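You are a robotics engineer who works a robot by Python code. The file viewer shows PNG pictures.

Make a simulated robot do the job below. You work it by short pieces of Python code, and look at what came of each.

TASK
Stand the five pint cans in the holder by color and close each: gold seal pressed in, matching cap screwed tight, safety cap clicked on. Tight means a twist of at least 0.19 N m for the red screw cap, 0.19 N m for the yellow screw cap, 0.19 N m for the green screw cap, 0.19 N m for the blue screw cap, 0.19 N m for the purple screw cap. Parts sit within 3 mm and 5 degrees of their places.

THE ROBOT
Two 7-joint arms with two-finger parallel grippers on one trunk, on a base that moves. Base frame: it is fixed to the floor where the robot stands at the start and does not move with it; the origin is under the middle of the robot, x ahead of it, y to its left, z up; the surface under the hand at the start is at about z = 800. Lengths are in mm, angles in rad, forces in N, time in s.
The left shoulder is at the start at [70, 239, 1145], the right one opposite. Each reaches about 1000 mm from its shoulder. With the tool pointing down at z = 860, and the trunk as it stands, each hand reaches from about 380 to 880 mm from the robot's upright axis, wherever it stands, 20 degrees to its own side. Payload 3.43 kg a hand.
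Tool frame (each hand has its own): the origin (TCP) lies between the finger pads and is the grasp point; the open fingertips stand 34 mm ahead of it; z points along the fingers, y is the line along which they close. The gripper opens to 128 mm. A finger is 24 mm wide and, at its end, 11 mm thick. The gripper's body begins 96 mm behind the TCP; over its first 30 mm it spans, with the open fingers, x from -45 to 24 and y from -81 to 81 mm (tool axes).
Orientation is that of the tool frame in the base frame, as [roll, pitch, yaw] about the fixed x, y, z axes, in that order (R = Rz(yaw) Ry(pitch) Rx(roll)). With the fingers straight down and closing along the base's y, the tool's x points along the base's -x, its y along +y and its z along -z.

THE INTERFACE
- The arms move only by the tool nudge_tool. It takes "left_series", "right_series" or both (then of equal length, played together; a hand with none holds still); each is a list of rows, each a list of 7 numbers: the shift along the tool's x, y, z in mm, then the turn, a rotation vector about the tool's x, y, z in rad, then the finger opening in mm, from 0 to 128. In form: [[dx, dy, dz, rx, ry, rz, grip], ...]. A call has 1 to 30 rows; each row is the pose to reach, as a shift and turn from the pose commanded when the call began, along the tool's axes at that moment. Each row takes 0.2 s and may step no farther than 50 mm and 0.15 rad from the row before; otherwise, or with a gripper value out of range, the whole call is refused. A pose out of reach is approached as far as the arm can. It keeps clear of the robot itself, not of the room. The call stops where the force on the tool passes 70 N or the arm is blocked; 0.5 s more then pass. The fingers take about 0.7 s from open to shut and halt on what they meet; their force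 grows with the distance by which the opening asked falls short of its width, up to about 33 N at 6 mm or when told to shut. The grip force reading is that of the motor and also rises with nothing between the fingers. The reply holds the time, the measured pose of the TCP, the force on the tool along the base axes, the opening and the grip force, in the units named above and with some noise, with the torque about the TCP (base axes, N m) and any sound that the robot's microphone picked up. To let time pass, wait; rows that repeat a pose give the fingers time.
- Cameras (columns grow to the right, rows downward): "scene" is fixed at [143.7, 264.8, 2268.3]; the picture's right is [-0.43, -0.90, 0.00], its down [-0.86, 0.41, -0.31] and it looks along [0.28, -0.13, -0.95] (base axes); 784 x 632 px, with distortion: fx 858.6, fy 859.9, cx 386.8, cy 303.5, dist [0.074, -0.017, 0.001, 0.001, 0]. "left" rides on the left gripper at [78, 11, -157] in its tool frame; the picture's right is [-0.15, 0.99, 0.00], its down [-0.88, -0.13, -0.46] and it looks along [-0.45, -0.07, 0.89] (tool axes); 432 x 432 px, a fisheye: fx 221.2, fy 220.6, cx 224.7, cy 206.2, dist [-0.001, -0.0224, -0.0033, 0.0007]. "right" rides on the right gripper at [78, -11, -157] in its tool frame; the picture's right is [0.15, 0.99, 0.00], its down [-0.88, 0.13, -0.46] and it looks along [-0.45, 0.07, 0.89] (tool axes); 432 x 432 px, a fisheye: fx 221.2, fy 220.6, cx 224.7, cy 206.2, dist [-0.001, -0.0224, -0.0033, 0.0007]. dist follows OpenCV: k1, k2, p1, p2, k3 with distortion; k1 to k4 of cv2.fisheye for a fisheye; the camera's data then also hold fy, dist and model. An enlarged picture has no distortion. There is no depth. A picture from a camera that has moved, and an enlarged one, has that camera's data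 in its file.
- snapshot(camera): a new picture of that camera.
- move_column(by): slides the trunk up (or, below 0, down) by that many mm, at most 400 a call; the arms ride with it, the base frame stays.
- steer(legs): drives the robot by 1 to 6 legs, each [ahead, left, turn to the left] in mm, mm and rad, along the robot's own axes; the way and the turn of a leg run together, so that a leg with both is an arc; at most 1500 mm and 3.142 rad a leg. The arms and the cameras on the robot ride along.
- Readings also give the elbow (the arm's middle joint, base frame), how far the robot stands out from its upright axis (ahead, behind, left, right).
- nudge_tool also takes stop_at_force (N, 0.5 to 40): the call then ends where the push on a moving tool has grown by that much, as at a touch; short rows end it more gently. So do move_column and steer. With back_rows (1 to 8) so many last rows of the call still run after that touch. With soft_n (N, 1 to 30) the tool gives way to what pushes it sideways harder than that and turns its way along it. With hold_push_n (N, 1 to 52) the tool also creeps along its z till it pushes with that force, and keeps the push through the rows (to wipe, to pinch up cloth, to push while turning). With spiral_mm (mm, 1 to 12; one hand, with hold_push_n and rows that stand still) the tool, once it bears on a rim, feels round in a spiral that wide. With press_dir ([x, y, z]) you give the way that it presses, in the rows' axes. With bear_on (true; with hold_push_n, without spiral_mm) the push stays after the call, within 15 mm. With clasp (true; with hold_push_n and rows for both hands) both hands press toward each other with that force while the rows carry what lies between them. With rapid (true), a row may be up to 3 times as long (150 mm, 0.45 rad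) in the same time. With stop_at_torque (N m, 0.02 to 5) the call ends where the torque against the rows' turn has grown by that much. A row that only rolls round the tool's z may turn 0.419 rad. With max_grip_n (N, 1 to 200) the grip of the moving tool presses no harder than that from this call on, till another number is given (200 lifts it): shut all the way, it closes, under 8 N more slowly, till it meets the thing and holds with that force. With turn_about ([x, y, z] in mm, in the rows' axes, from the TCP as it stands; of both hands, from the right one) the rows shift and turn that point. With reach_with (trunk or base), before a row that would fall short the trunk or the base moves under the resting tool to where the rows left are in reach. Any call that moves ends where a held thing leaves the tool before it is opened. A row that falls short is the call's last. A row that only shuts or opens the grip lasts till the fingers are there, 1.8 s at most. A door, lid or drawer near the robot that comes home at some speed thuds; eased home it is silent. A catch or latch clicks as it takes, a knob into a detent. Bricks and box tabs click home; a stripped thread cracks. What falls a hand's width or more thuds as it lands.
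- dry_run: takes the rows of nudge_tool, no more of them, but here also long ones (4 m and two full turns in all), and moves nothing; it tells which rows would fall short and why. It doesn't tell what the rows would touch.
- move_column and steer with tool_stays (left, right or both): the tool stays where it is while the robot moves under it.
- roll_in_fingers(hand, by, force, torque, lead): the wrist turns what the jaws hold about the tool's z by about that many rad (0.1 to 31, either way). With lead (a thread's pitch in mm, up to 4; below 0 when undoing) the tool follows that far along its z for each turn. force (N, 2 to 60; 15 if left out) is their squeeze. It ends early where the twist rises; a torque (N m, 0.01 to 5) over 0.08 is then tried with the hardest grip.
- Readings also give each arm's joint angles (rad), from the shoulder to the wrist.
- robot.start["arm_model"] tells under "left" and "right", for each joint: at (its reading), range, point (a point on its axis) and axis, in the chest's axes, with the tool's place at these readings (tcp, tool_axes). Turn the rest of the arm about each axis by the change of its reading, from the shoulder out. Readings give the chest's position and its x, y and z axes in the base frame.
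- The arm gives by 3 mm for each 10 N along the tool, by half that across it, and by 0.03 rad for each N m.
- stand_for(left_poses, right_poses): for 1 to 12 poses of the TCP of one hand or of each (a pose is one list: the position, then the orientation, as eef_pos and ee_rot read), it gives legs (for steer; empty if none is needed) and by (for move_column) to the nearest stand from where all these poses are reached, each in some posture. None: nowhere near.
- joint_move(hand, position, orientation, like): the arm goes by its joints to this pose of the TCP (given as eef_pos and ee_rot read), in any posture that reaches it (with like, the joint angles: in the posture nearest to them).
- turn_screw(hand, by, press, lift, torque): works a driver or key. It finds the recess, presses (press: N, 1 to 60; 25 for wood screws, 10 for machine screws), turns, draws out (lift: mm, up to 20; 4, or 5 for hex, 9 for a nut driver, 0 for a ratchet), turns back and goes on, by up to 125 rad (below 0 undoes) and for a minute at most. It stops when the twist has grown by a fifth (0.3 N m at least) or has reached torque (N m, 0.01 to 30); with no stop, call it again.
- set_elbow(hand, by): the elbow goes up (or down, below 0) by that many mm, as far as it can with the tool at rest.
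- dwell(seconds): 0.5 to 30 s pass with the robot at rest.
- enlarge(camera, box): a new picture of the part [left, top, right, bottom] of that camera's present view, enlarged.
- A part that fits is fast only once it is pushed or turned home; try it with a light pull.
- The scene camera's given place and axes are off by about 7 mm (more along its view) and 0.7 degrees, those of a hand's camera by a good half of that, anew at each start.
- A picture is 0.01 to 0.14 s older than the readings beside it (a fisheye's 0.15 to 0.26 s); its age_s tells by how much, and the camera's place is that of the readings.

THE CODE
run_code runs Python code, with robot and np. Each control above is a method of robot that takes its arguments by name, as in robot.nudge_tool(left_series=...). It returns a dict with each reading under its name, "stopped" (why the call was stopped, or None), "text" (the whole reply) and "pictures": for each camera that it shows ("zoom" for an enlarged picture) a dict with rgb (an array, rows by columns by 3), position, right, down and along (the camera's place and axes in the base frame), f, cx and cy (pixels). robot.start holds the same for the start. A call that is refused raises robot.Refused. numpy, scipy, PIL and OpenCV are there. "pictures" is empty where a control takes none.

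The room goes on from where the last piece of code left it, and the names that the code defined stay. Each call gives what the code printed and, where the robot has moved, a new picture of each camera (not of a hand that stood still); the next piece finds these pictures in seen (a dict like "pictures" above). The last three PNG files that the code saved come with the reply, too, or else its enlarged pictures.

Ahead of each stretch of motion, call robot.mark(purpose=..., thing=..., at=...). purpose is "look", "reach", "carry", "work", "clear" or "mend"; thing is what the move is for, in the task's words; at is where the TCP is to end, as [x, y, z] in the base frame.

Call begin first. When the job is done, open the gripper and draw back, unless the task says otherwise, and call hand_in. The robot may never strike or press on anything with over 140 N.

Request:
begin()

```text
The code runs in /workdir/runs/start0.
time_s: 0.0
left_eef_pos: [483.0, 358.7, 1122.9]
left_ee_rot: [-3.14, 0.0, 3.14]
left_contact_force: [0.5, 0.3, 0.0]
left_ft_torque: [0.01, -0.01, 0.01]
left_width: 127.9
left_grip_force: 0.1
left_joint angles: [-0.367, 2.302, 0.534, 1.988, 2.213, -1.356, 0.679]
left_elbow: [202.3, 549.3, 1412.5]
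right_eef_pos: [507.0, -126.0, 1073.0]
right_ee_rot: [-3.141, -0.002, 3.142]
right_contact_force: [-0.6, 0.5, 0.4]
right_ft_torque: [0.02, -0.04, 0.04]
right_width: 127.9
right_grip_force: 0.0
right_joint angles: [1.744, 0.574, -1.318, 1.993, -1.29, 1.822, -1.669]
right_elbow: [441.0, -447.2, 1220.2]
trunk travel left (down, up): [-625.0, 315.0]
robot x, y, heading: [0.1, 5.1, 0.001]
stands out: [553.0, 299.0, 637.0, 520.0]
chest position: [3.6, 0.8, 1145.1]
chest axes: [[1.0, 0.0, -0.0036], [0.0, 1.0, -0.0007], [0.0036, 0.0007, 1.0]]
at 0 s; pictures: scene, right, left
```

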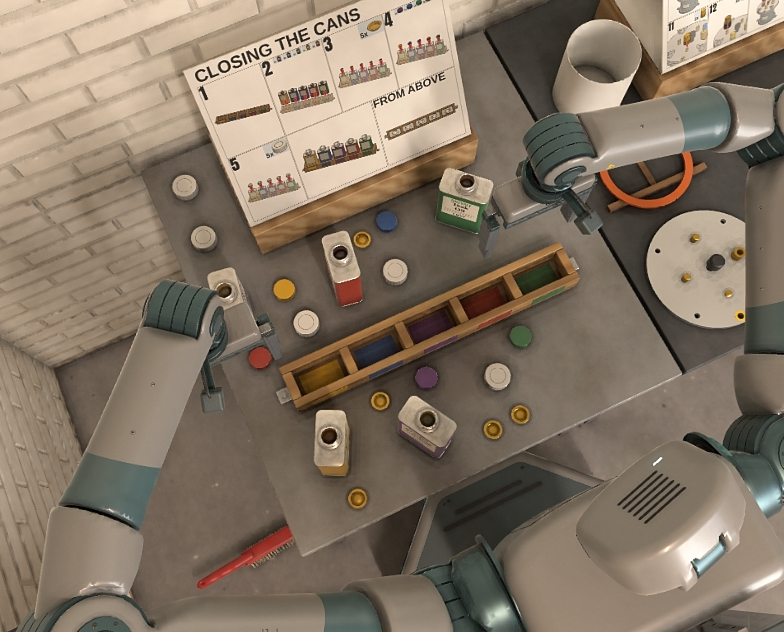

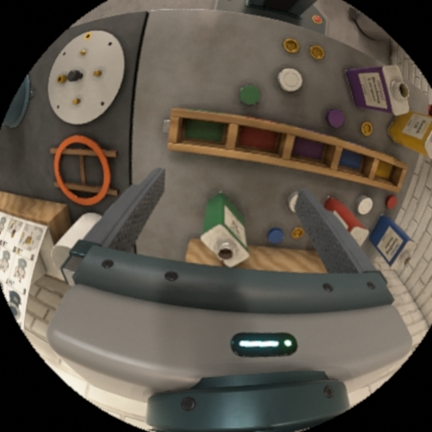

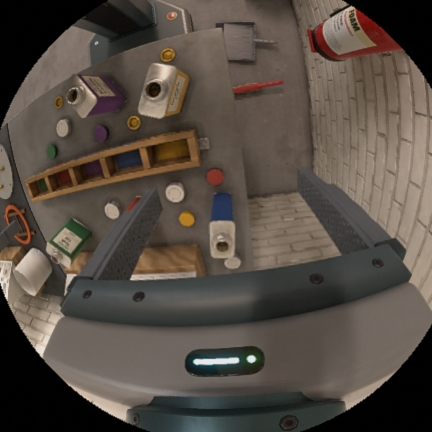

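```python
import numpy as np, cv2
from PIL import Image
print(robot.start.keys())
for k,v in robot.start['pictures'].items():
    print(k,{a:b for a,b in v.items() if a!='rgb'})
print(robot.start['arm_model'])
r=robot.enlarge(camera='scene',box=[180,0,480,240])
print(r['text'])
print({a:(b if a!='rgb' else b.shape) for a,b in r['pictures']['zoom'].items()})
```

```text
dict_keys(['stopped', 'text', 'time_s', 'left_eef_pos', 'left_ee_rot', 'left_contact_force', 'left_ft_torque', 'left_width', 'left_grip_force', 'left_joint angles', 'left_elbow', 'right_eef_pos', 'right_ee_rot', 'right_contact_force', 'right_ft_torque', 'right_width', 'right_grip_force', 'right_joint angles', 'right_elbow', 'trunk travel left (down, up)', 'robot x, y, heading', 'stands out', 'chest position', 'chest axes', 'pictures', 'arm_model'])
scene {'position': array([ 143.7,  264.8, 2268.3]), 'right': array([-0.4281, -0.9037,  0.    ]), 'down': array([-0.8605,  0.4076, -0.3056]), 'along': array([ 0.2761, -0.1308, -0.9522]), 'f': 858.6, 'cx': 386.8, 'cy': 303.5, 'fy': 859.9, 'dist': array([ 0.074, -0.017,  0.001,  0.001,  0.   ]), 'model': 'radial', 'age_s': 0.099}
right {'position': array([ 430.4, -136.5, 1228. ]), 'right': array([-0.1463,  0.9893, -0.0015]), 'down': array([0.881 , 0.131 , 0.4545]), 'along': array([ 0.4498,  0.0653, -0.8907]), 'f': 221.2, 'cx': 224.7, 'cy': 206.2, 'fy': 220.6, 'dist': array([-0.001 , -0.0224, -0.0033,  0.0007]), 'model': 'fisheye', 'age_s': 0.252}
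left {'position': array([ 404.1,  372. , 1281.1]), 'right': array([ 1.454e-01,  9.894e-01, -6.000e-04]), 'down': array([ 0.881 , -0.1292,  0.4552]), 'along': array([ 0.4503, -0.0667, -0.8904]), 'f': 221.2, 'cx': 224.7, 'cy': 206.2, 'fy': 220.6, 'dist': array([-0.001 , -0.0224, -0.0033,  0.0007]), 'model': 'fisheye', 'age_s': 0.195}
{'left': {'at': [-0.36652, 2.30139, 0.53425, 1.98863, 2.21378, -1.35595, 0.67876], 'range': [[-1.15192, 2.96706], [-0.40143, 2.56563], [-2.56563, 2.56563], [0.03491, 2.51327], [-2.86234, 2.86234], [-2.00713, 2.00713], [-3.00197, 3.00197]], 'point': [[65.9, 162.5, 0.7], [65.9, 238.6, 0.8], [96.4, 334.3, 81.0], [198.1, 546.4, 269.9], [299.7, 498.1, 266.6], [474.2, 357.9, 218.8], [474.5, 357.9, 163.8]], 'axis': [[0.0, -1.0, -0.0007], [0.9349, 0.0003, -0.355], [-0.2369, -0.7443, -0.6244], [0.2485, 0.5749, -0.7796], [-0.7623, 0.6127, 0.2088], [-0.6273, -0.7787, -0.0052], [-0.0068, -0.0012, 1.0]], 'slides': [False, False, False, False, False, False, False], 'tcp': [475.8, 358.1, -17.2], 'tool_axes': [[-1.0, -0.0006, -0.0068], [-0.0006, 1.0, 0.0012], [0.0068, 0.0012, -1.0]]}, 'right': {'at': [1.74411, 0.57404, -1.31755, 1.99334, -1.29032, 1.8216, -1.66819], 'range': [[-1.15192, 2.96706], [-0.40143, 2.56563], [-2.56563, 2.56563], [0.03491, 2.51327], [-2.86234, 2.86234], [-2.00713, 2.00713], [-3.00197, 3.00197]], 'point': [[65.9, -164.1, 0.5], [65.9, -240.3, 0.4], [172.2, -310.1, 19.4], [435.5, -446.4, 74.7], [476.4, -347.9, 110.5], [497.7, -127.3, 167.6], [498.0, -127.2, 112.6]], 'axis': [[0.0, -1.0, -0.0007], [0.176, 0.0007, -0.9844], [0.8266, -0.5431, 0.1474], [-0.3043, -0.2111, 0.9289], [0.0928, 0.9639, 0.2495], [-0.9952, 0.0973, -0.006], [0.0061, 0.0007, -1.0]], 'slides': [False, False, False, False, False, False, False], 'tcp': [499.1, -127.1, -68.4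], 'tool_axes': [[-1.0, 0.0002, -0.0061], [0.0002, 1.0, 0.0007], [0.0061, 0.0007, -1.0]]}}
2.62 times; it has an f, cx and cy of its own
{'position': array([ 143.7,  264.8, 2268.3]), 'right': array([-0.4281, -0.9037,  0.    ]), 'down': array([-0.8605,  0.4076, -0.3056]), 'along': array([ 0.2761, -0.1308, -0.9522]), 'f': 2250.1, 'cx': 540.0, 'cy': 794.8, 'age_s': 0.099, 'rgb': (636, 784, 3)}
at 0 s; pictures: 002_zoom.png
```

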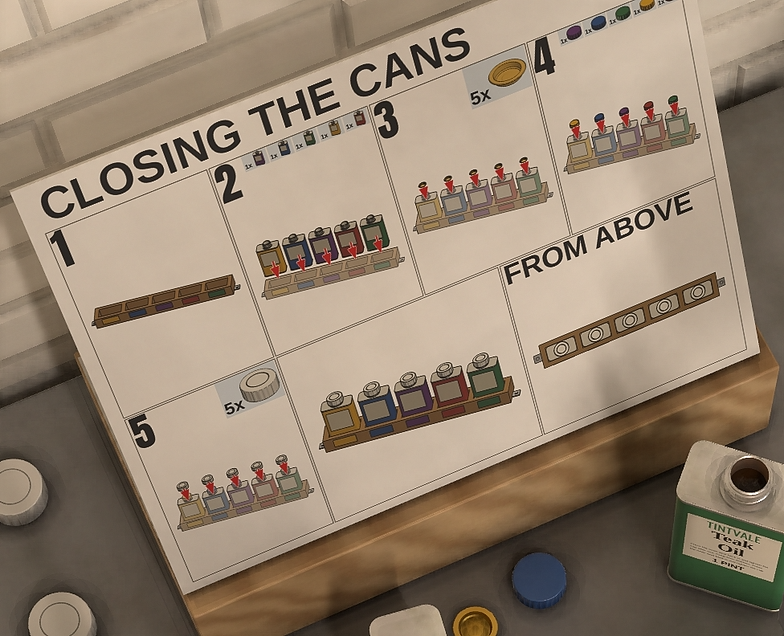

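```python
def zoom(cam,box,name=None):
    r=robot.enlarge(camera=cam,box=box)
    p=r['pictures']['zoom']
    if name: Image.fromarray(p['rgb']).save(name)
    return p
z1=zoom('scene',[290,115,400,185],'a1.png')
z2=zoom('scene',[370,85,470,155],'a2.png')
z3=zoom('scene',[265,35,365,125],'a3.png')
```

```text
at 0 s; pictures: a1.png, a2.png, a3.png
```

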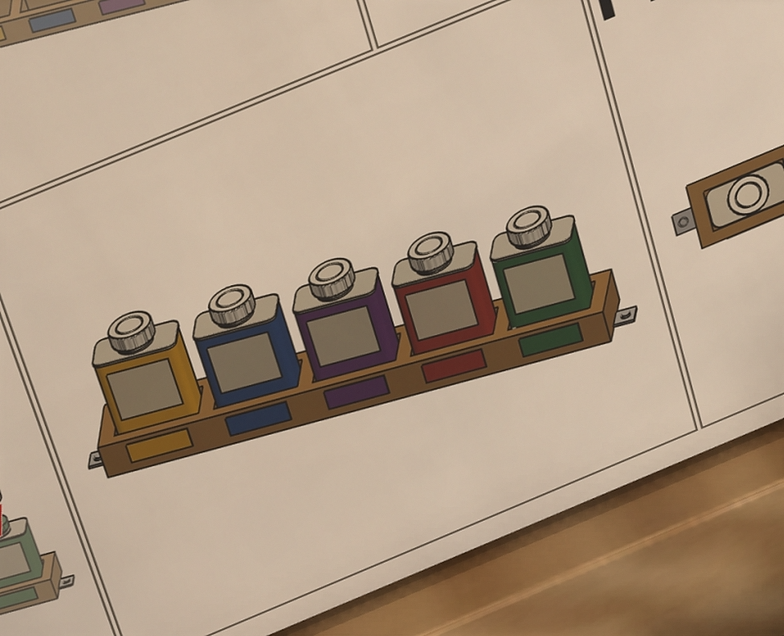

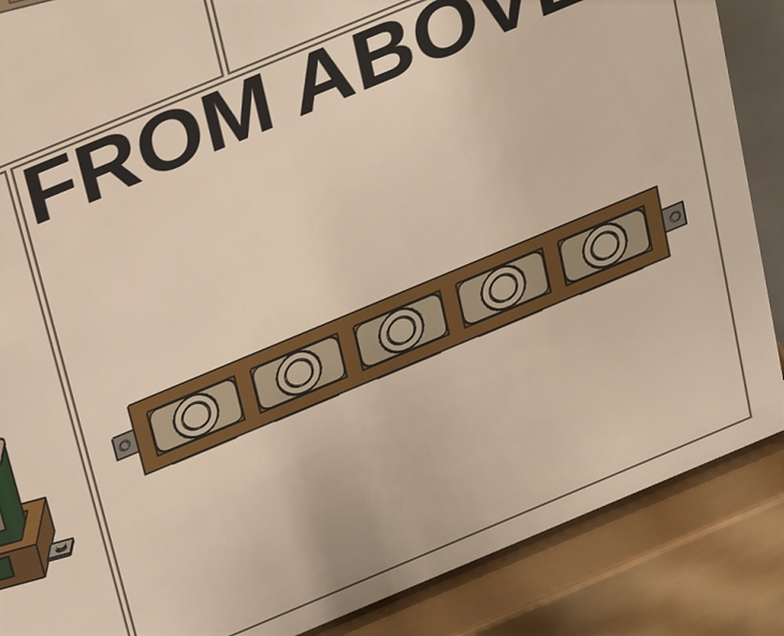

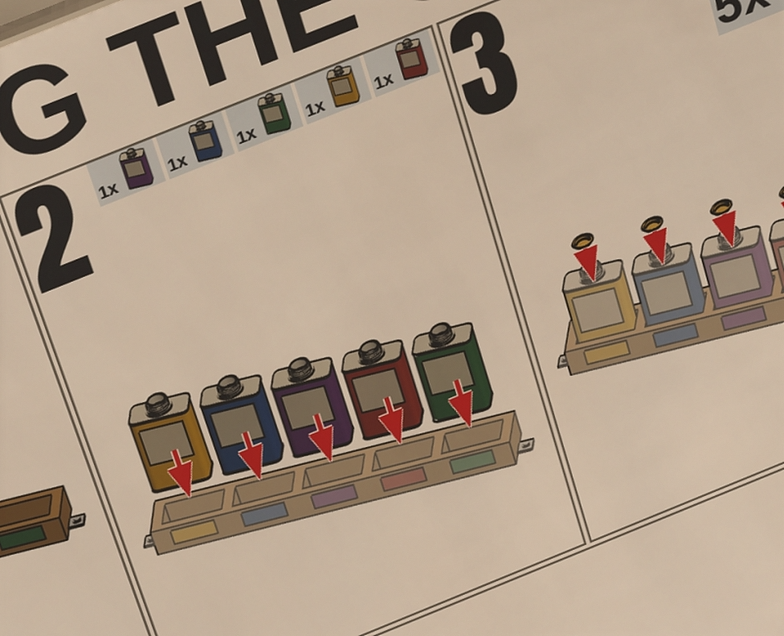

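```python
z4=zoom('scene',[150,160,370,380],'a1.png')
z5=zoom('scene',[310,150,530,330],'a2.png')
z6=zoom('scene',[270,320,550,530],'a3.png')
```

```text
at 0 s; pictures: a1.png, a2.png, a3.png
```

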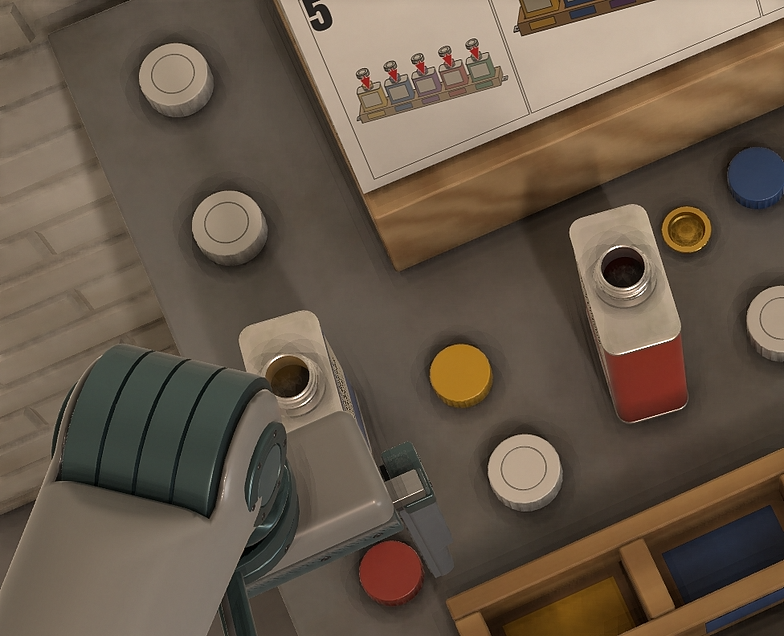

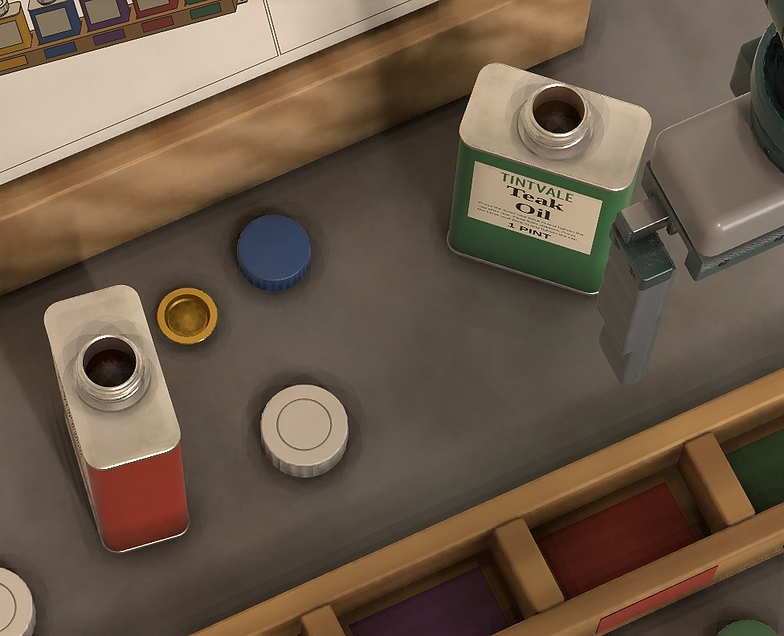

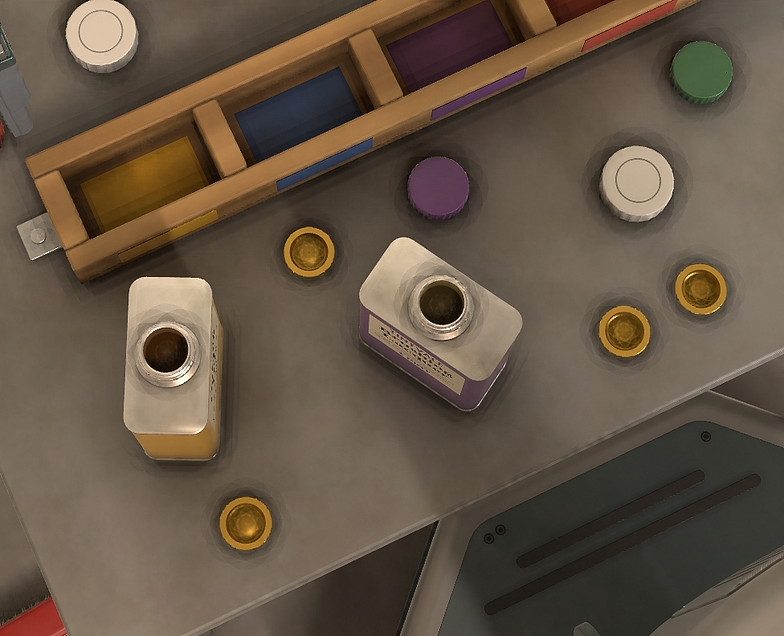

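```python
zl1=zoom('left',[20,30,230,240],'a1.png')
zl2=zoom('left',[130,130,280,280],'a2.png')
zr1=zoom('right',[150,20,432,280],'a3.png')
for z in (zl1,zl2,zr1): print({a:(b if a!='rgb' else b.shape) for a,b in z.items()})
```

```text
{'position': array([ 404.1,  372. , 1281.1]), 'right': array([ 1.454e-01,  9.894e-01, -6.000e-04]), 'down': array([ 0.881 , -0.1292,  0.4552]), 'along': array([ 0.4503, -0.0667, -0.8904]), 'f': 181.7, 'cx': 389.5, 'cy': 389.5, 'age_s': 0.195, 'rgb': (432, 432, 3)}
{'position': array([ 404.1,  372. , 1281.1]), 'right': array([ 1.454e-01,  9.894e-01, -6.000e-04]), 'down': array([ 0.881 , -0.1292,  0.4552]), 'along': array([ 0.4503, -0.0667, -0.8904]), 'f': 569.2, 'cx': 276.2, 'cy': 219.6, 'age_s': 0.195, 'rgb': (432, 432, 3)}
{'position': array([ 430.4, -136.5, 1228. ]), 'right': array([-0.1463,  0.9893, -0.0015]), 'down': array([0.881 , 0.131 , 0.4545]), 'along': array([ 0.4498,  0.0653, -0.8907]), 'f': 160.1, 'cx': 88.4, 'cy': 343.2, 'age_s': 0.252, 'rgb': (432, 432, 3)}
at 0 s; pictures: a1.png, a2.png, a3.png
```

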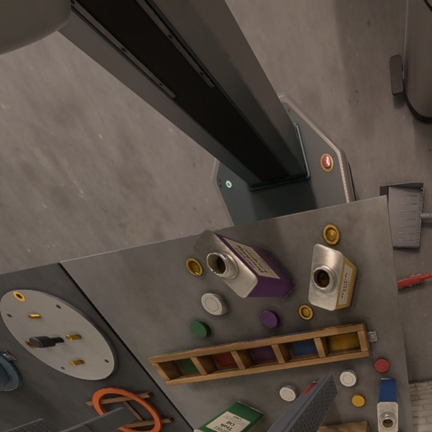

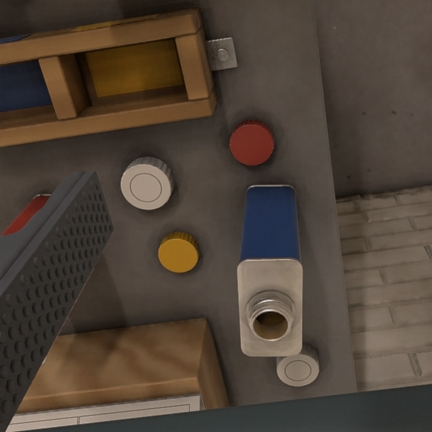

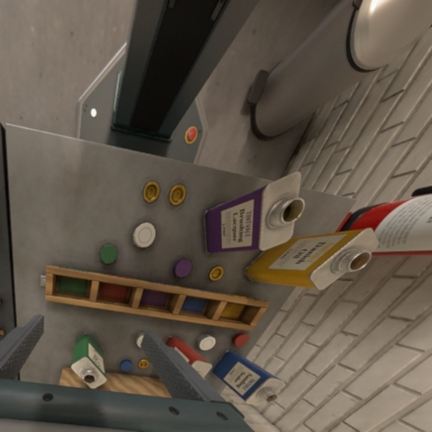

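```python
from scipy.spatial.transform import Rotation as Rot
from scipy.optimize import least_squares
def camR(p): return np.array([p['right'],p['down'],p['along']])  # rows
def proj(p,X,pos=None,R=None):
    X=np.atleast_2d(np.asarray(X,float))
    R=camR(p) if R is None else R
    pos=p['position'] if pos is None else pos
    c=(X-pos)@R.T
    fx=p['f']; fy=p.get('fy',fx)
    m=p.get('model')
    if m=='fisheye':
        r=np.hypot(c[:,0],c[:,1]); th=np.arctan2(r,c[:,2]); k=p['dist']
        td=th*(1+k[0]*th**2+k[1]*th**4+k[2]*th**6+k[3]*th**8)
        s=td/np.maximum(r,1e-9)
        x=c[:,0]*s;y=c[:,1]*s
    else:
        x=c[:,0]/c[:,2];y=c[:,1]/c[:,2]
        if m=='radial':
            k1,k2,p1,p2,k3=p['dist'];r2=x*x+y*y
            f=1+k1*r2+k2*r2**2+k3*r2**3
            x,y=x*f+2*p1*x*y+p2*(r2+2*x*x), y*f+p1*(r2+2*y*y)+2*p2*x*y
    return np.c_[fx*x+p['cx'],fy*y+p['cy']]
def ray(p,uv,R=None):
    uv=np.atleast_2d(np.asarray(uv,float))
    R=camR(p) if R is None else R
    fx=p['f']; fy=p.get('fy',fx)
    x=(uv[:,0]-p['cx'])/fx;y=(uv[:,1]-p['cy'])/fy
    m=p.get('model')
    if m=='fisheye':
        td=np.hypot(x,y);th=td.copy();k=p['dist']
        for i in range(30):
            th=td/(1+k[0]*th**2+k[1]*th**4+k[2]*th**6+k[3]*th**8)
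        s=np.sin(th)/np.maximum(td,1e-9)
        c=np.c_[x*s,y*s,np.cos(th)]
    else:
        if m=='radial':
            u=cv2.undistortPoints(np.c_[x,y].reshape(-1,1,2),np.eye(3),np.array(p['dist'])).reshape(-1,2);x,y=u[:,0],u[:,1]
        c=np.c_[x,y,np.ones(len(x))];c/=np.linalg.norm(c,axis=1)[:,None]
    return c@R
def onz(p,uv,z,pos=None,R=None):
    d=ray(p,uv,R);pos=p['position'] if pos is None else pos
    t=(z-pos[2])/d[:,2]
    return (pos+d*t[:,None]).squeeze()
S0=robot.start['pictures']
pix=dict(w1=(185,186,818),w2=(203,237,818),w3=(306,321,818),w4=(395,270,818),w5=(497,375,818),
 cy=(284,288,812),cr=(260,357,812),cb=(387,220,812),cp=(427,377,812),cg=(520,336,812),
 s1=(362,239,806),s2=(380,400,806),s3=(492,429,806),s4=(519,413,806),s5=(357,497,806),
 nb=(224,290,940),nr=(340,252,940),ng=(467,182,940),ny=(330,436,940),np=(428,419,940))
P0={}
for k,(u,v,z) in pix.items():
    P0[k]=onz(S0['scene'],(u,v),z)
    print(k,P0[k].round(1),proj(S0['left'],P0[k]).round(0),proj(S0['right'],P0[k]).round(0))
for c in ('left','right'):
    im=cv2.resize(S0[c]['rgb'],None,fx=2.5,fy=2.5,interpolation=cv2.INTER_CUBIC)
    for k in P0:
        u,v=(proj(S0[c],P0[k])[0]+.5)*2.5-.5
        cv2.drawMarker(im,(int(u),int(v)),(0,255,255),cv2.MARKER_CROSS,8,1);cv2.putText(im,k,(int(u)+8,int(v)-8),0,.45,(0,255,255),1)
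    Image.fromarray(im).save(c+'.png')
```

```text
w1 [929.5 305.  818. ] [[228. 290.]] [[335. 300.]]
w2 [821.3 312.7 818. ] [[225. 265.]] [[352. 277.]]
w3 [596. 208. 818.] [[168. 197.]] [[357. 208.]]
w4 [615.   25.3 818. ] [[107. 214.]] [[287. 205.]]
w5 [366.1 -50.8 818. ] [[ 59. 132.]] [[277.  78.]]
cy [671.1 218.6 812. ] [[180. 223.]] [[348. 233.]]
cr [572.3 306.4 812. ] [[207. 181.]] [[386. 204.]]
cb [711.2  -4.5 812. ] [[112. 242.]] [[263. 239.]]
cp [415.5  59.  812. ] [[ 95. 138.]] [[325. 116.]]
cg [ 411.8 -121.   812. ] [[ 49. 155.]] [[235.  94.]]
s1 [699.2  51.9 806. ] [[128. 236.]] [[287. 235.]]
s2 [415.  149.2 806. ] [[128. 128.]] [[359. 128.]]
s3 [288.5  -2.  806. ] [[69. 98.]] [[306.  49.]]
s4 [293.1 -56.5 806. ] [[ 55. 107.]] [[279.  44.]]
s5 [284.3 253.1 806. ] [[160.  61.]] [[399.  91.]]
nb [663.3 312.2 940. ] [[214. 248.]] [[398. 262.]]
nr [642.9 114.1 940. ] [[121. 248.]] [[341. 254.]]
ng [ 666.2 -133.4  940. ] [[ 54. 258.]] [[206. 252.]]
ny [372.5 253.5 940. ] [[146.  98.]] [[433. 137.]]
np [331.3 105.1 940. ] [[ 70. 102.]] [[390.  85.]]
at 0 s; pictures: left.png, right.png
```

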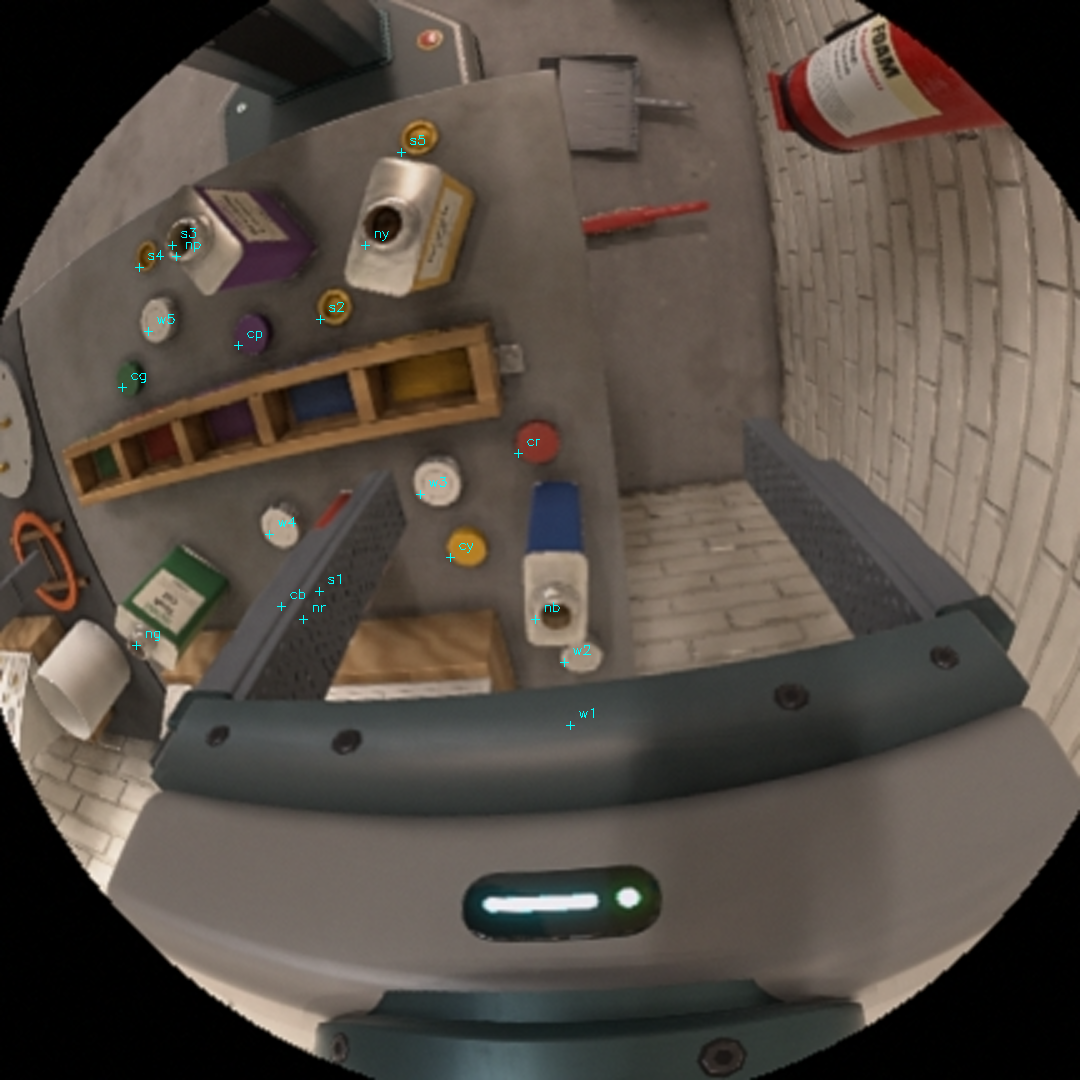

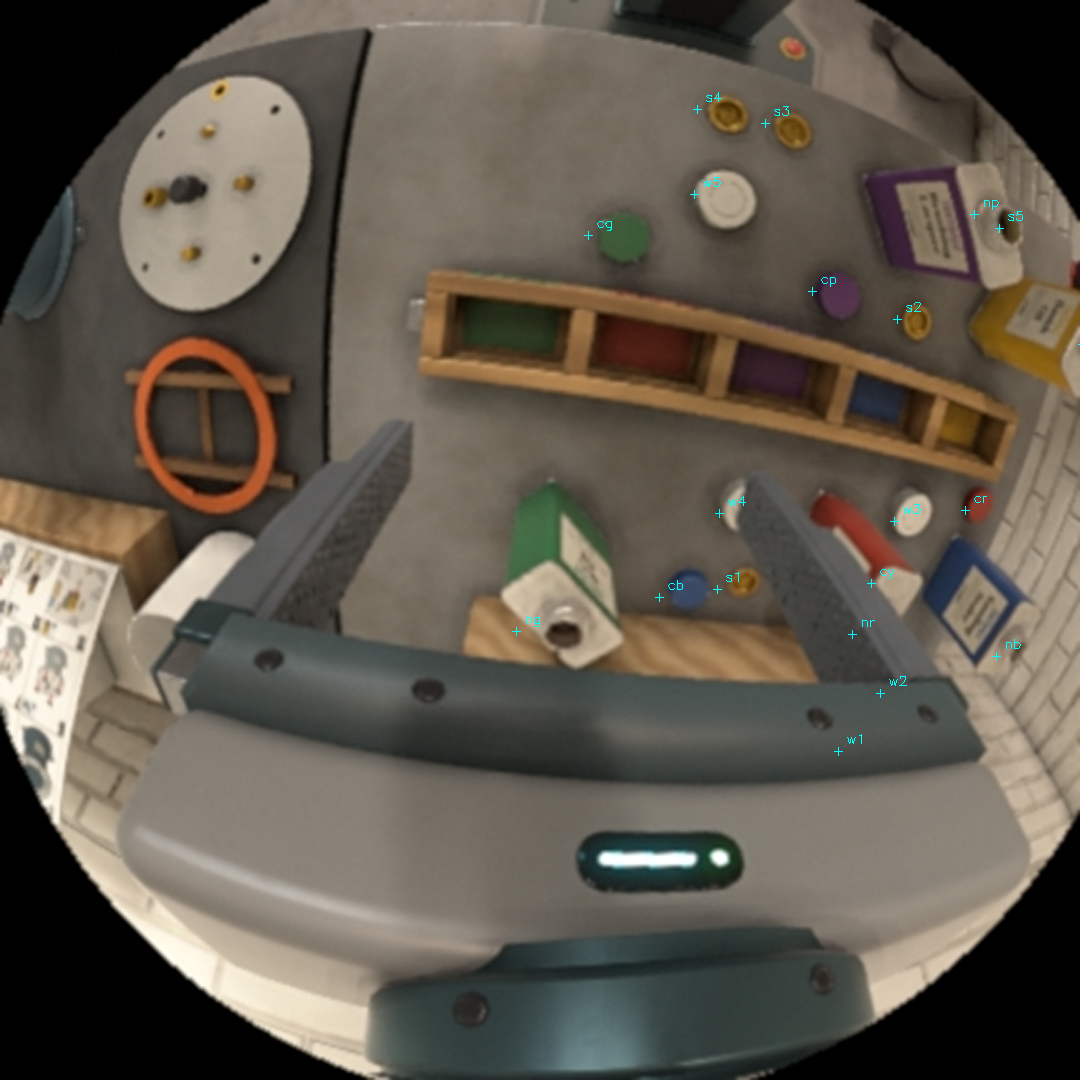

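```python
L=dict(s5=(419,137),s2=(335,306),w5=(157,319),cp=(252,333),cg=(128,378),cr=(538,442),w3=(437,483),cy=(467,548),w4=(279,528),w2=(582,658),ny=(383,224),np=(186,240),nb=(556,615))
Rr=dict(s4=(728,114),s3=(792,130),w5=(727,198),cg=(624,237),cp=(840,295),s2=(917,322),cb=(689,590),s1=(743,581),w3=(914,515),cr=(979,505),ng=(563,633),np=(1008,227))
obs=[('scene',k,np.array(v[:2],float)) for k,v in pix.items()]+[('left',k,(np.array(v)+.5)/2.5-.5) for k,v in L.items()]+[('right',k,(np.array(v)+.5)/2.5-.5) for k,v in Rr.items()]
keys=list(pix); cams=['scene','left','right']
def unpack(x):
    C={c:(S0[c]['position']+x[6*i:6*i+3], camR(S0[c])@Rot.from_rotvec(x[6*i+3:6*i+6]).as_matrix().T) for i,c in enumerate(cams)}
    H=dict(zip('wcsn',x[18:22]))
    P={k:np.r_[x[22+2*i:24+2*i],H[k[0]]] for i,k in enumerate(keys)}
    return C,H,P
def res(x):
    C,H,P=unpack(x);r=[]
    for c,k,uv in obs: r+=list((proj(S0[c],P[k],*C[c])[0]-uv)/0.5)
    r+=list(x[0:3]/7)+list(x[3:6]/0.012)+list(x[6:9]/3)+list(x[9:12]/0.006)+list(x[12:15]/3)+list(x[15:18]/0.006)
    return np.array(r)
x0=np.r_[np.zeros(18),818,812,806,940,np.concatenate([P0[k][:2] for k in keys])]
s=least_squares(res,x0,x_scale='jac');C,H,P1=unpack(s.x)
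print(s.cost,s.x[:18].round(4),H)
for k in P1: print(k,P1[k].round(1))
```

```text
15.869436790005137 [ 6.9519e+00  7.2310e+00 -3.8580e+00  8.4000e-03  8.6000e-03  8.5000e-03
  1.9956e+00  1.3790e+00 -2.6780e+00  2.4000e-03  1.5000e-03  3.4000e-03
 -3.2724e+00 -2.7070e+00  3.3866e+00  3.2000e-03 -7.7000e-03  2.2000e-03] {'w': np.float64(820.753907683394), 'c': np.float64(813.9777600983853), 's': np.float64(807.0715061496139), 'n': np.float64(950.9635151613373)}
w1 [916.9 330.5 820.8]
w2 [810.6 337.3 820.8]
w3 [587.  231.8 820.8]
w4 [607.8  50.3 820.8]
w5 [361.6 -27.3 820.8]
cy [662.  242.7 814. ]
cr [563.7 329.2 814. ]
cb [702.7  22.2 814. ]
cp [410.3  82.7 814. ]
cg [407.9 -96.7 814. ]
s1 [690.8  77.3 807.1]
s2 [409.1 171.6 807.1]
s3 [284.6  19.8 807.1]
s4 [289.3 -33.9 807.1]
s5 [277.8 273.3 807.1]
nb [651.5 334.  951. ]
nr [632.3 138.8 951. ]
ng [ 656.6 -104.2  951. ]
ny [365.4 273.6 951. ]
np [326.7 127.9 951. ]
at 0 s; pictures: none, as the robot has not moved
```

```python
def fixcam(p,c,C=None):
    q=dict(p)
    return q
CAL={c:(s.x[6*i:6*i+3].copy(),s.x[6*i+3:6*i+6].copy()) for i,c in enumerate(cams)}
def zoom_at(cam,X,half,base,pos=None,R=None,minpx=None):
    # base: full picture dict; box round X
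    Rm=camR(base) if R is None else R
    ps=base['position'] if pos is None else pos
    d=X-ps; d/=np.linalg.norm(d)
    a=np.cross(d,Rm[1]);a/=np.linalg.norm(a);b=np.cross(d,a)
    uv=proj(base,[X+a*half,X-a*half,X+b*half,X-b*half],ps,Rm)
    lo=uv.min(0);hi=uv.max(0)
    Hh,W=base['rgb'].shape[:2]
    box=[int(max(0,np.floor(lo[0]))),int(max(0,np.floor(lo[1]))),int(min(W,np.ceil(hi[0]))),int(min(Hh,np.ceil(hi[1])))]
    return robot.enlarge(camera=cam,box=box)['pictures']['zoom']
Z0={}
for c,k,uv in obs:
    try:
        Z0[c,k]=zoom_at(c,P1[k],60 if k[0]=='n' else 36,S0[c],*C[c])
    except Exception as e: print(c,k,e)
def montage(ims,n,size=260,labels=None):
    out=[]
    for i,im in enumerate(ims):
        h,w=im.shape[:2];sc=size/max(h,w);t=np.zeros((size,size,3),np.uint8)
        r=cv2.resize(im,(int(w*sc),int(h*sc)),interpolation=cv2.INTER_AREA if sc<1 else cv2.INTER_CUBIC);t[:r.shape[0],:r.shape[1]]=r
        if labels: cv2.putText(t,str(labels[i]),(3,14),0,.45,(0,255,255),1)
        out.append(t)
    while len(out)%n: out.append(np.zeros((size,size,3),np.uint8))
    return np.vstack([np.hstack(out[i:i+n]) for i in range(0,len(out),n)])
for c in cams:
    ks=[k for k in Z0 if k[0]==c]
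    Image.fromarray(montage([Z0[k]['rgb'] for k in ks],5 if c=='scene' else 4,300,[k[1] for k in ks])).save('m_'+c+'.png')
print([(k,Z0[k]['rgb'].shape,round(Z0[k]['f'])) for k in Z0])
```

```text
[(('scene', 'w1'), (636, 784, 3), 13446), (('scene', 'w2'), (636, 784, 3), 13365), (('scene', 'w3'), (636, 784, 3), 12726), (('scene', 'w4'), (636, 784, 3), 13025), (('scene', 'w5'), (636, 784, 3), 12464), (('scene', 'cy'), (636, 784, 3), 13025), (('scene', 'cr'), (636, 784, 3), 13025), (('scene', 'cb'), (636, 784, 3), 13365), (('scene', 'cp'), (636, 784, 3), 12750), (('scene', 'cg'), (636, 784, 3), 13050), (('scene', 's1'), (636, 784, 3), 13338), (('scene', 's2'), (636, 784, 3), 12487), (('scene', 's3'), (636, 784, 3), 12487), (('scene', 's4'), (636, 784, 3), 12464), (('scene', 's5'), (636, 784, 3), 12035), (('scene', 'nb'), (636, 784, 3), 7211), (('scene', 'nr'), (636, 784, 3), 7298), (('scene', 'ng'), (636, 784, 3), 7412), (('scene', 'ny'), (636, 784, 3), 6791), (('scene', 'np'), (636, 784, 3), 6868), (('left', 's5'), (432, 432, 3), 1423), (('left', 's2'), (432, 432, 3), 1612), (('left', 'w5'), (432, 432, 3), 1403), (('left', 'cp'), (432, 432, 3), 1612), (('left', 'cg'), (432, 432, 3), 1569), (('left', 'cr'), (432, 432, 3), 1612), (('left', 'w3'), (432, 432, 3), 1612), (('left', 'cy'), (432, 432, 3), 1612), (('left', 'w4'), (432, 432, 3), 1612), (('left', 'w2'), (432, 432, 3), 1612), (('left', 'ny'), (432, 432, 3), 709), (('left', 'np'), (432, 432, 3), 499), (('left', 'nb'), (432, 432, 3), 1384), (('right', 's4'), (432, 432, 3), 1122), (('right', 's3'), (432, 432, 3), 1087), (('right', 'w5'), (432, 432, 3), 1440), (('right', 'cg'), (432, 432, 3), 1612), (('right', 'cp'), (432, 432, 3), 1612), (('right', 's2'), (432, 432, 3), 1485), (('right', 'cb'), (432, 432, 3), 1612), (('right',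 's1'), (432, 432, 3), 1612), (('right', 'w3'), (432, 432, 3), 1612), (('right', 'cr'), (432, 432, 3), 1612), (('right', 'ng'), (432, 432, 3), 1218), (('right', 'np'), (432, 432, 3), 256)]
at 0 s; pictures: m_scene.png, m_left.png, m_right.png
```

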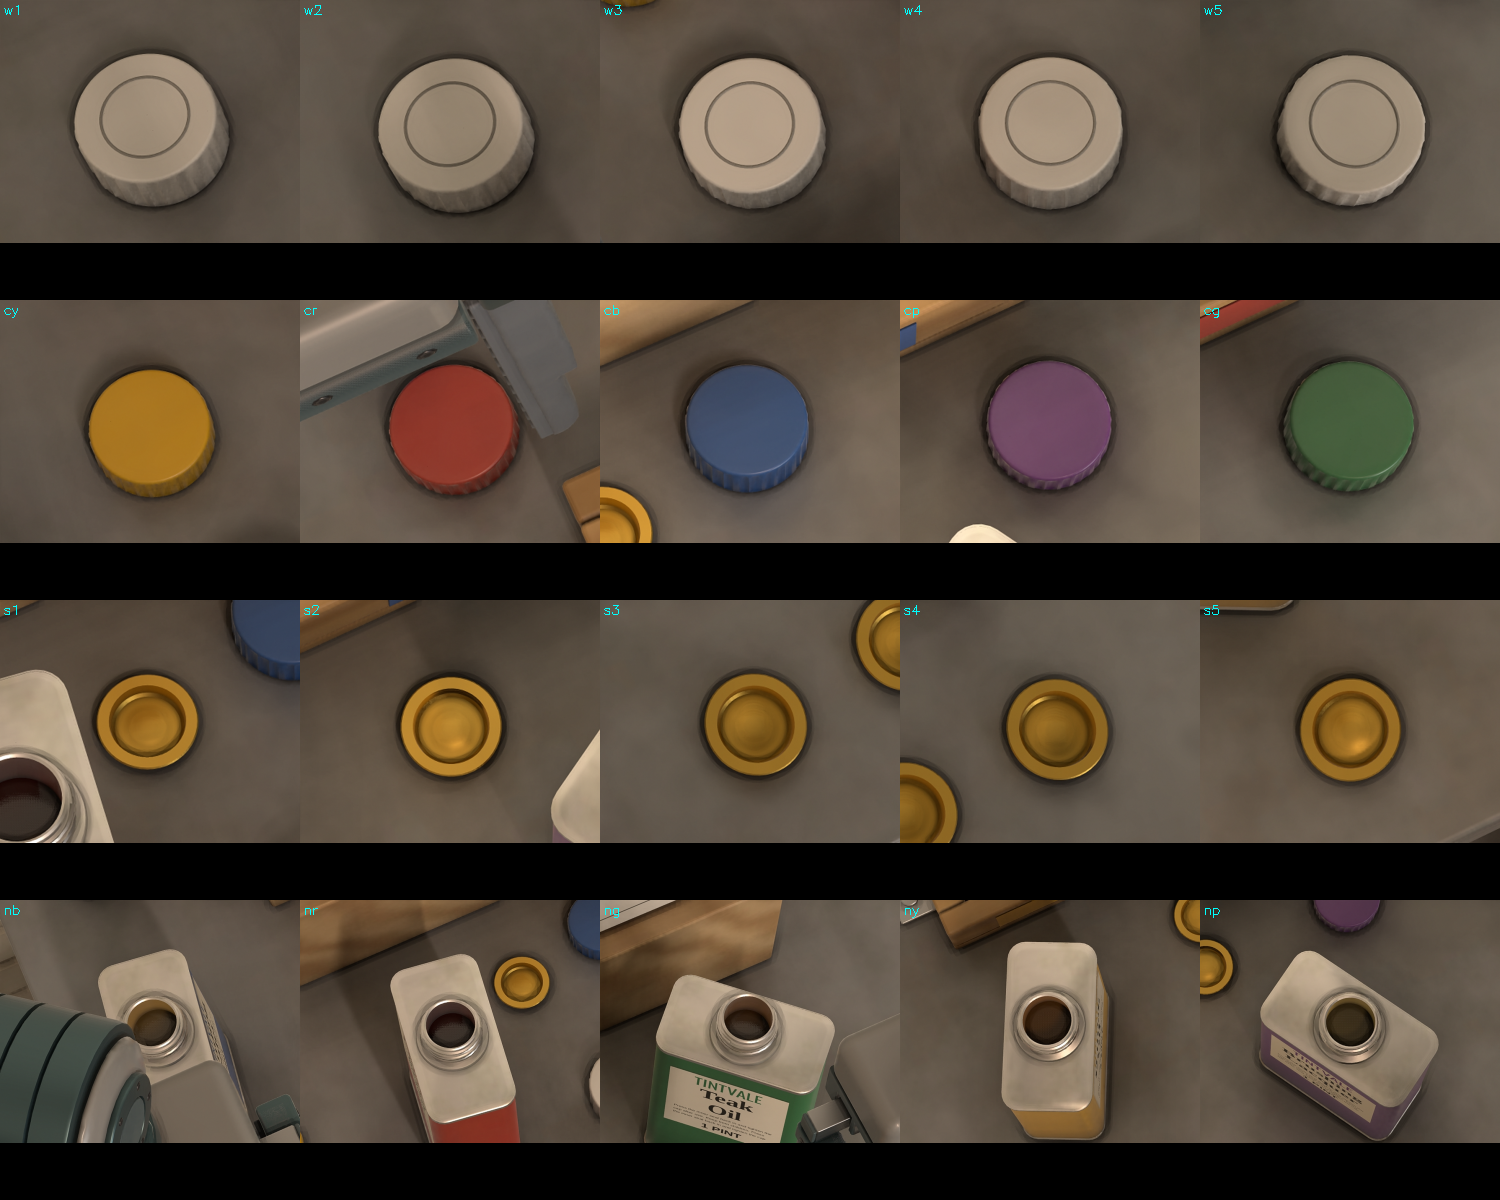

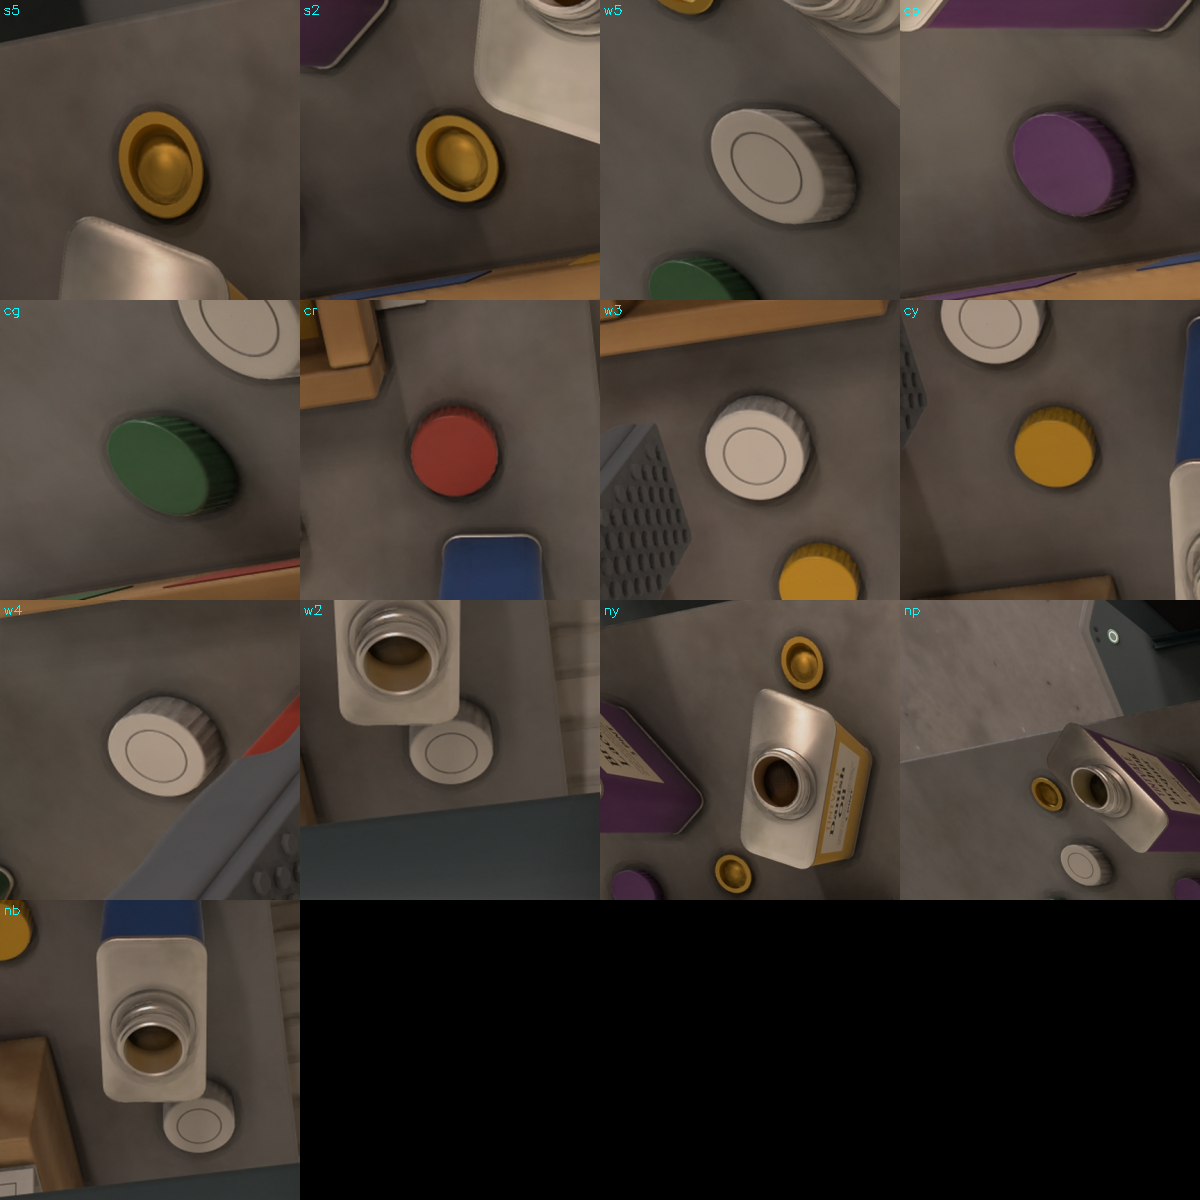

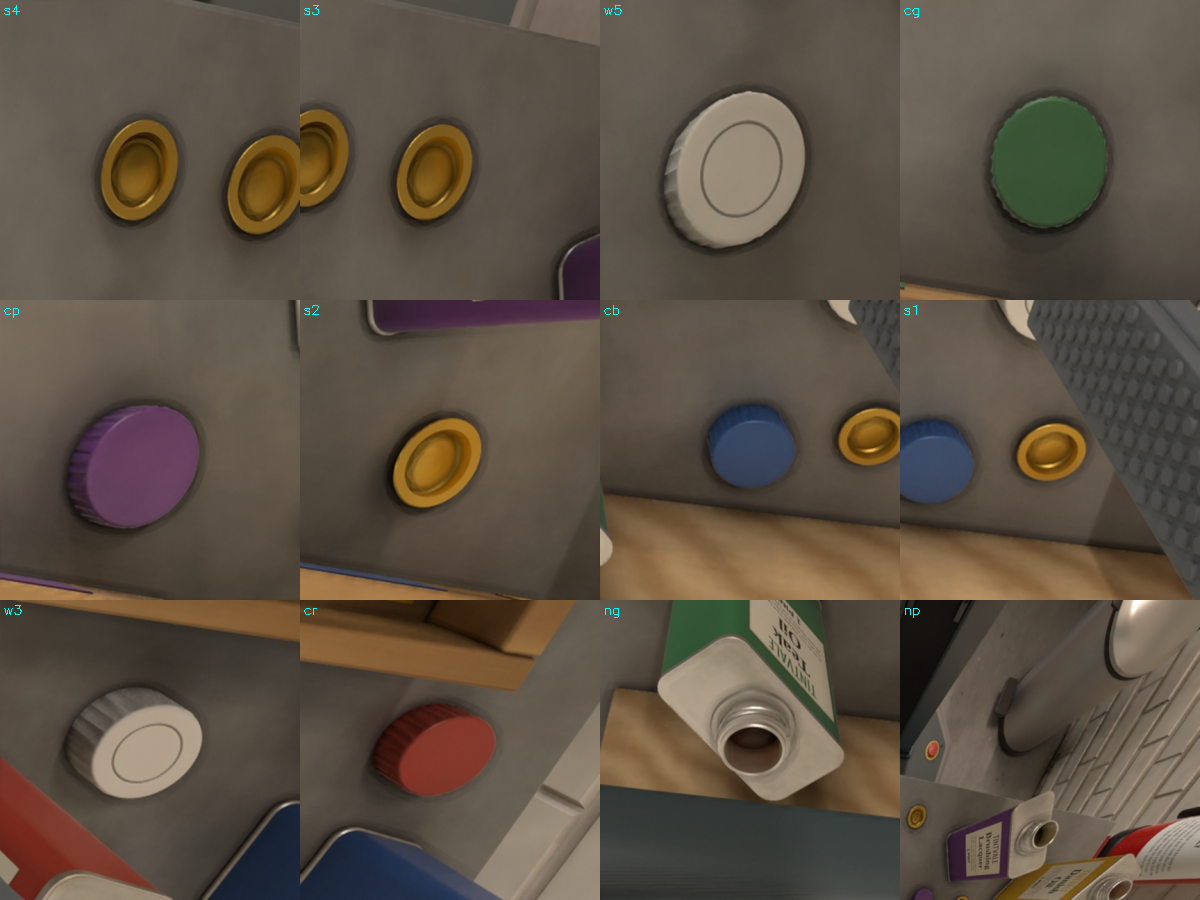

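```python
from scipy.ndimage import map_coordinates, gaussian_filter1d
def campose(p,cal):
    return p['position']+cal[0], camR(p)@Rot.from_rotvec(cal[1]).as_matrix().T
def sample(p,pos,R,X):
    uv=proj(p,X.reshape(-1,3),pos,R)
    im=p['rgb'].astype(float)
    out=np.stack([map_coordinates(im[...,i],[uv[:,1],uv[:,0]],order=1,mode='constant',cval=0) for i in range(3)],-1)
    return out.reshape(X.shape[:-1]+(3,))
def polar(p,pos,R,c,r0,r1,n=90,dr=0.05):
    a=np.linspace(0,2*np.pi,n,endpoint=False);r=np.arange(r0,r1,dr)
    X=np.stack([c[0]+np.outer(np.cos(a),r),c[1]+np.outer(np.sin(a),r),np.full((n,len(r)),c[2])],-1)
    return a,r,X,sample(p,pos,R,X)
def chroma(v):
    v=v+4.; return np.stack([v[...,0]/v.sum(-1),v[...,1]/v.sum(-1),v[...,2]/v.sum(-1)],-1)
def edges(p,pos,R,c,kind,r0,r1,n=90):
    a,r,X,v=polar(p,pos,R,c,r0,r1,n)
    g=v.mean(-1)
    if kind=='color':   # outermost edge from part colour to table
        ch=chroma(v);bg=np.median(ch[:,-10:].reshape(-1,3),0);fg=np.median(ch[:,:10].reshape(-1,3),0)
        w=fg-bg;w/=np.linalg.norm(w)
        t=(v@w)-(v.sum(-1))*(bg@w)    # linear in colour
        sc=-gaussian_filter1d(t,4,axis=1,order=1)
    elif kind=='sil':
        ch=chroma(v);bg=np.median(ch[:,-10:].reshape(-1,3),0);fg=np.median(ch[:,:10].reshape(-1,3),0)
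        w=fg-bg;t=(ch-bg)@w/(w@w)
        sc=-gaussian_filter1d(np.clip(t,0,1),5,axis=1,order=1)
    elif kind=='ring': sc=gaussian_filter1d(g,7,axis=1,order=2)
    elif kind=='up': sc=gaussian_filter1d(g,4,axis=1,order=1)
    elif kind=='down': sc=-gaussian_filter1d(g,4,axis=1,order=1)
    sc[:,:8]=-1e9;sc[:,-8:]=-1e9
    i=sc.argmax(1)
    return X[np.arange(n),i],sc.max(1)
def fitcirc(Q,c,r,fixr=False,fs=0.15):
    f=lambda x:np.hypot(Q[:,0]-x[0],Q[:,1]-x[1])-(r if fixr else x[2])
    x=np.r_[c[:2],r]
    for ff in (1.0,0.4,fs): x=least_squares(f,x,loss='cauchy',f_scale=ff).x
    return x,f(x)
def rect(p,pos,R,c,half=25,px=0.2):
    t=np.arange(-half,half,px)
    X=np.stack([c[0]-np.outer(t,np.ones(len(t))),c[1]-np.outer(np.ones(len(t)),t),np.full((len(t),len(t)),c[2])],-1)
    return sample(p,pos,R,X).astype(np.uint8)
def rpx(Q,c,half=25,px=0.2): 
    Q=np.atleast_2d(Q); return np.c_[(c[1]-Q[:,1]+half)/px,(c[0]-Q[:,0]+half)/px]
E0={};ims=[];lab=[]
for (c,k),p in Z0.items():
    pos,R=campose(p,CAL[c]);cc=P1[k].copy()
    kind,r0,r1,rr={'w':('ring',8,17,12.5),'c':('sil',12,30,18),'s':('color',12,19,15),'n':('up',8.5,14.5,11.5)}[k[0]]
    for it in range(2):
        Q,sc=edges(p,pos,R,cc,kind,r0,r1)
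        if k[0]!='c':
            x,e=fitcirc(Q,cc,rr);cc[:2]=x[:2]
    if k[0]!='c':
        Q=Q[abs(e)<0.4];print(c,k,(x[:2]-P1[k][:2]).round(2),x[2].round(2),len(Q))
    E0[c,k]=proj(p,Q,pos,R)
    im=rect(p,pos,R,cc).copy()
    for u in rpx(Q,cc): cv2.circle(im,tuple(np.round(u).astype(int).tolist()),1,(0,255,0),-1)
    ims.append(im);lab.append(c[0]+' '+k)
Image.fromarray(montage(ims,9,180,lab)).save('m.png')
```

```text
scene w1 [2.22 0.86] 13.45 90
scene w2 [-0.46 -0.07] 13.49 90
scene w3 [-0.76  0.68] 13.49 90
scene w4 [-0.46  0.42] 13.49 90
scene w5 [-0.9  -0.69] 13.52 90
scene s1 [-0.54  0.67] 15.5 90
scene s2 [-1.51  0.38] 15.52 90
scene s3 [-1.68 -0.87] 15.58 90
scene s4 [-2.86 -0.91] 15.6 90
scene s5 [-2.12  0.53] 15.56 90
scene nb [-0.74  0.13] 12.29 81
scene nr [-0.97  0.2 ] 12.3 89
scene ng [ 1.54 -0.64] 12.3 90
scene ny [0.75 1.61] 12.31 90
scene np [-0.72 -0.48] 12.33 81
left s5 [-0.34 -0.37] 15.62 90
left s2 [ 0.82 -0.57] 15.64 90
left w5 [ 1.71 -2.25] 13.54 90
left w3 [2.18 0.42] 13.57 90
left w4 [ 3.21 -0.72] 13.59 90
left w2 [4.15 0.86] 13.59 90
left ny [ 0.3  -0.04] 12.4 85
left np [-1.05 -3.52] 12.47 82
left nb [2.61 0.07] 12.47 90
right s4 [-0.27  1.34] 15.57 90
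right s3 [0.89 1.1 ] 15.55 90
right w5 [1.22 1.06] 13.43 90
right s2 [0.68 1.98] 15.49 89
right s1 [2.21 2.42] 15.58 89
right w3 [1.47 1.91] 13.51 90
right ng [3.03 1.84] 12.38 90
right np [-1.1   2.76] 12.22 88
at 0 s; pictures: m.png
```

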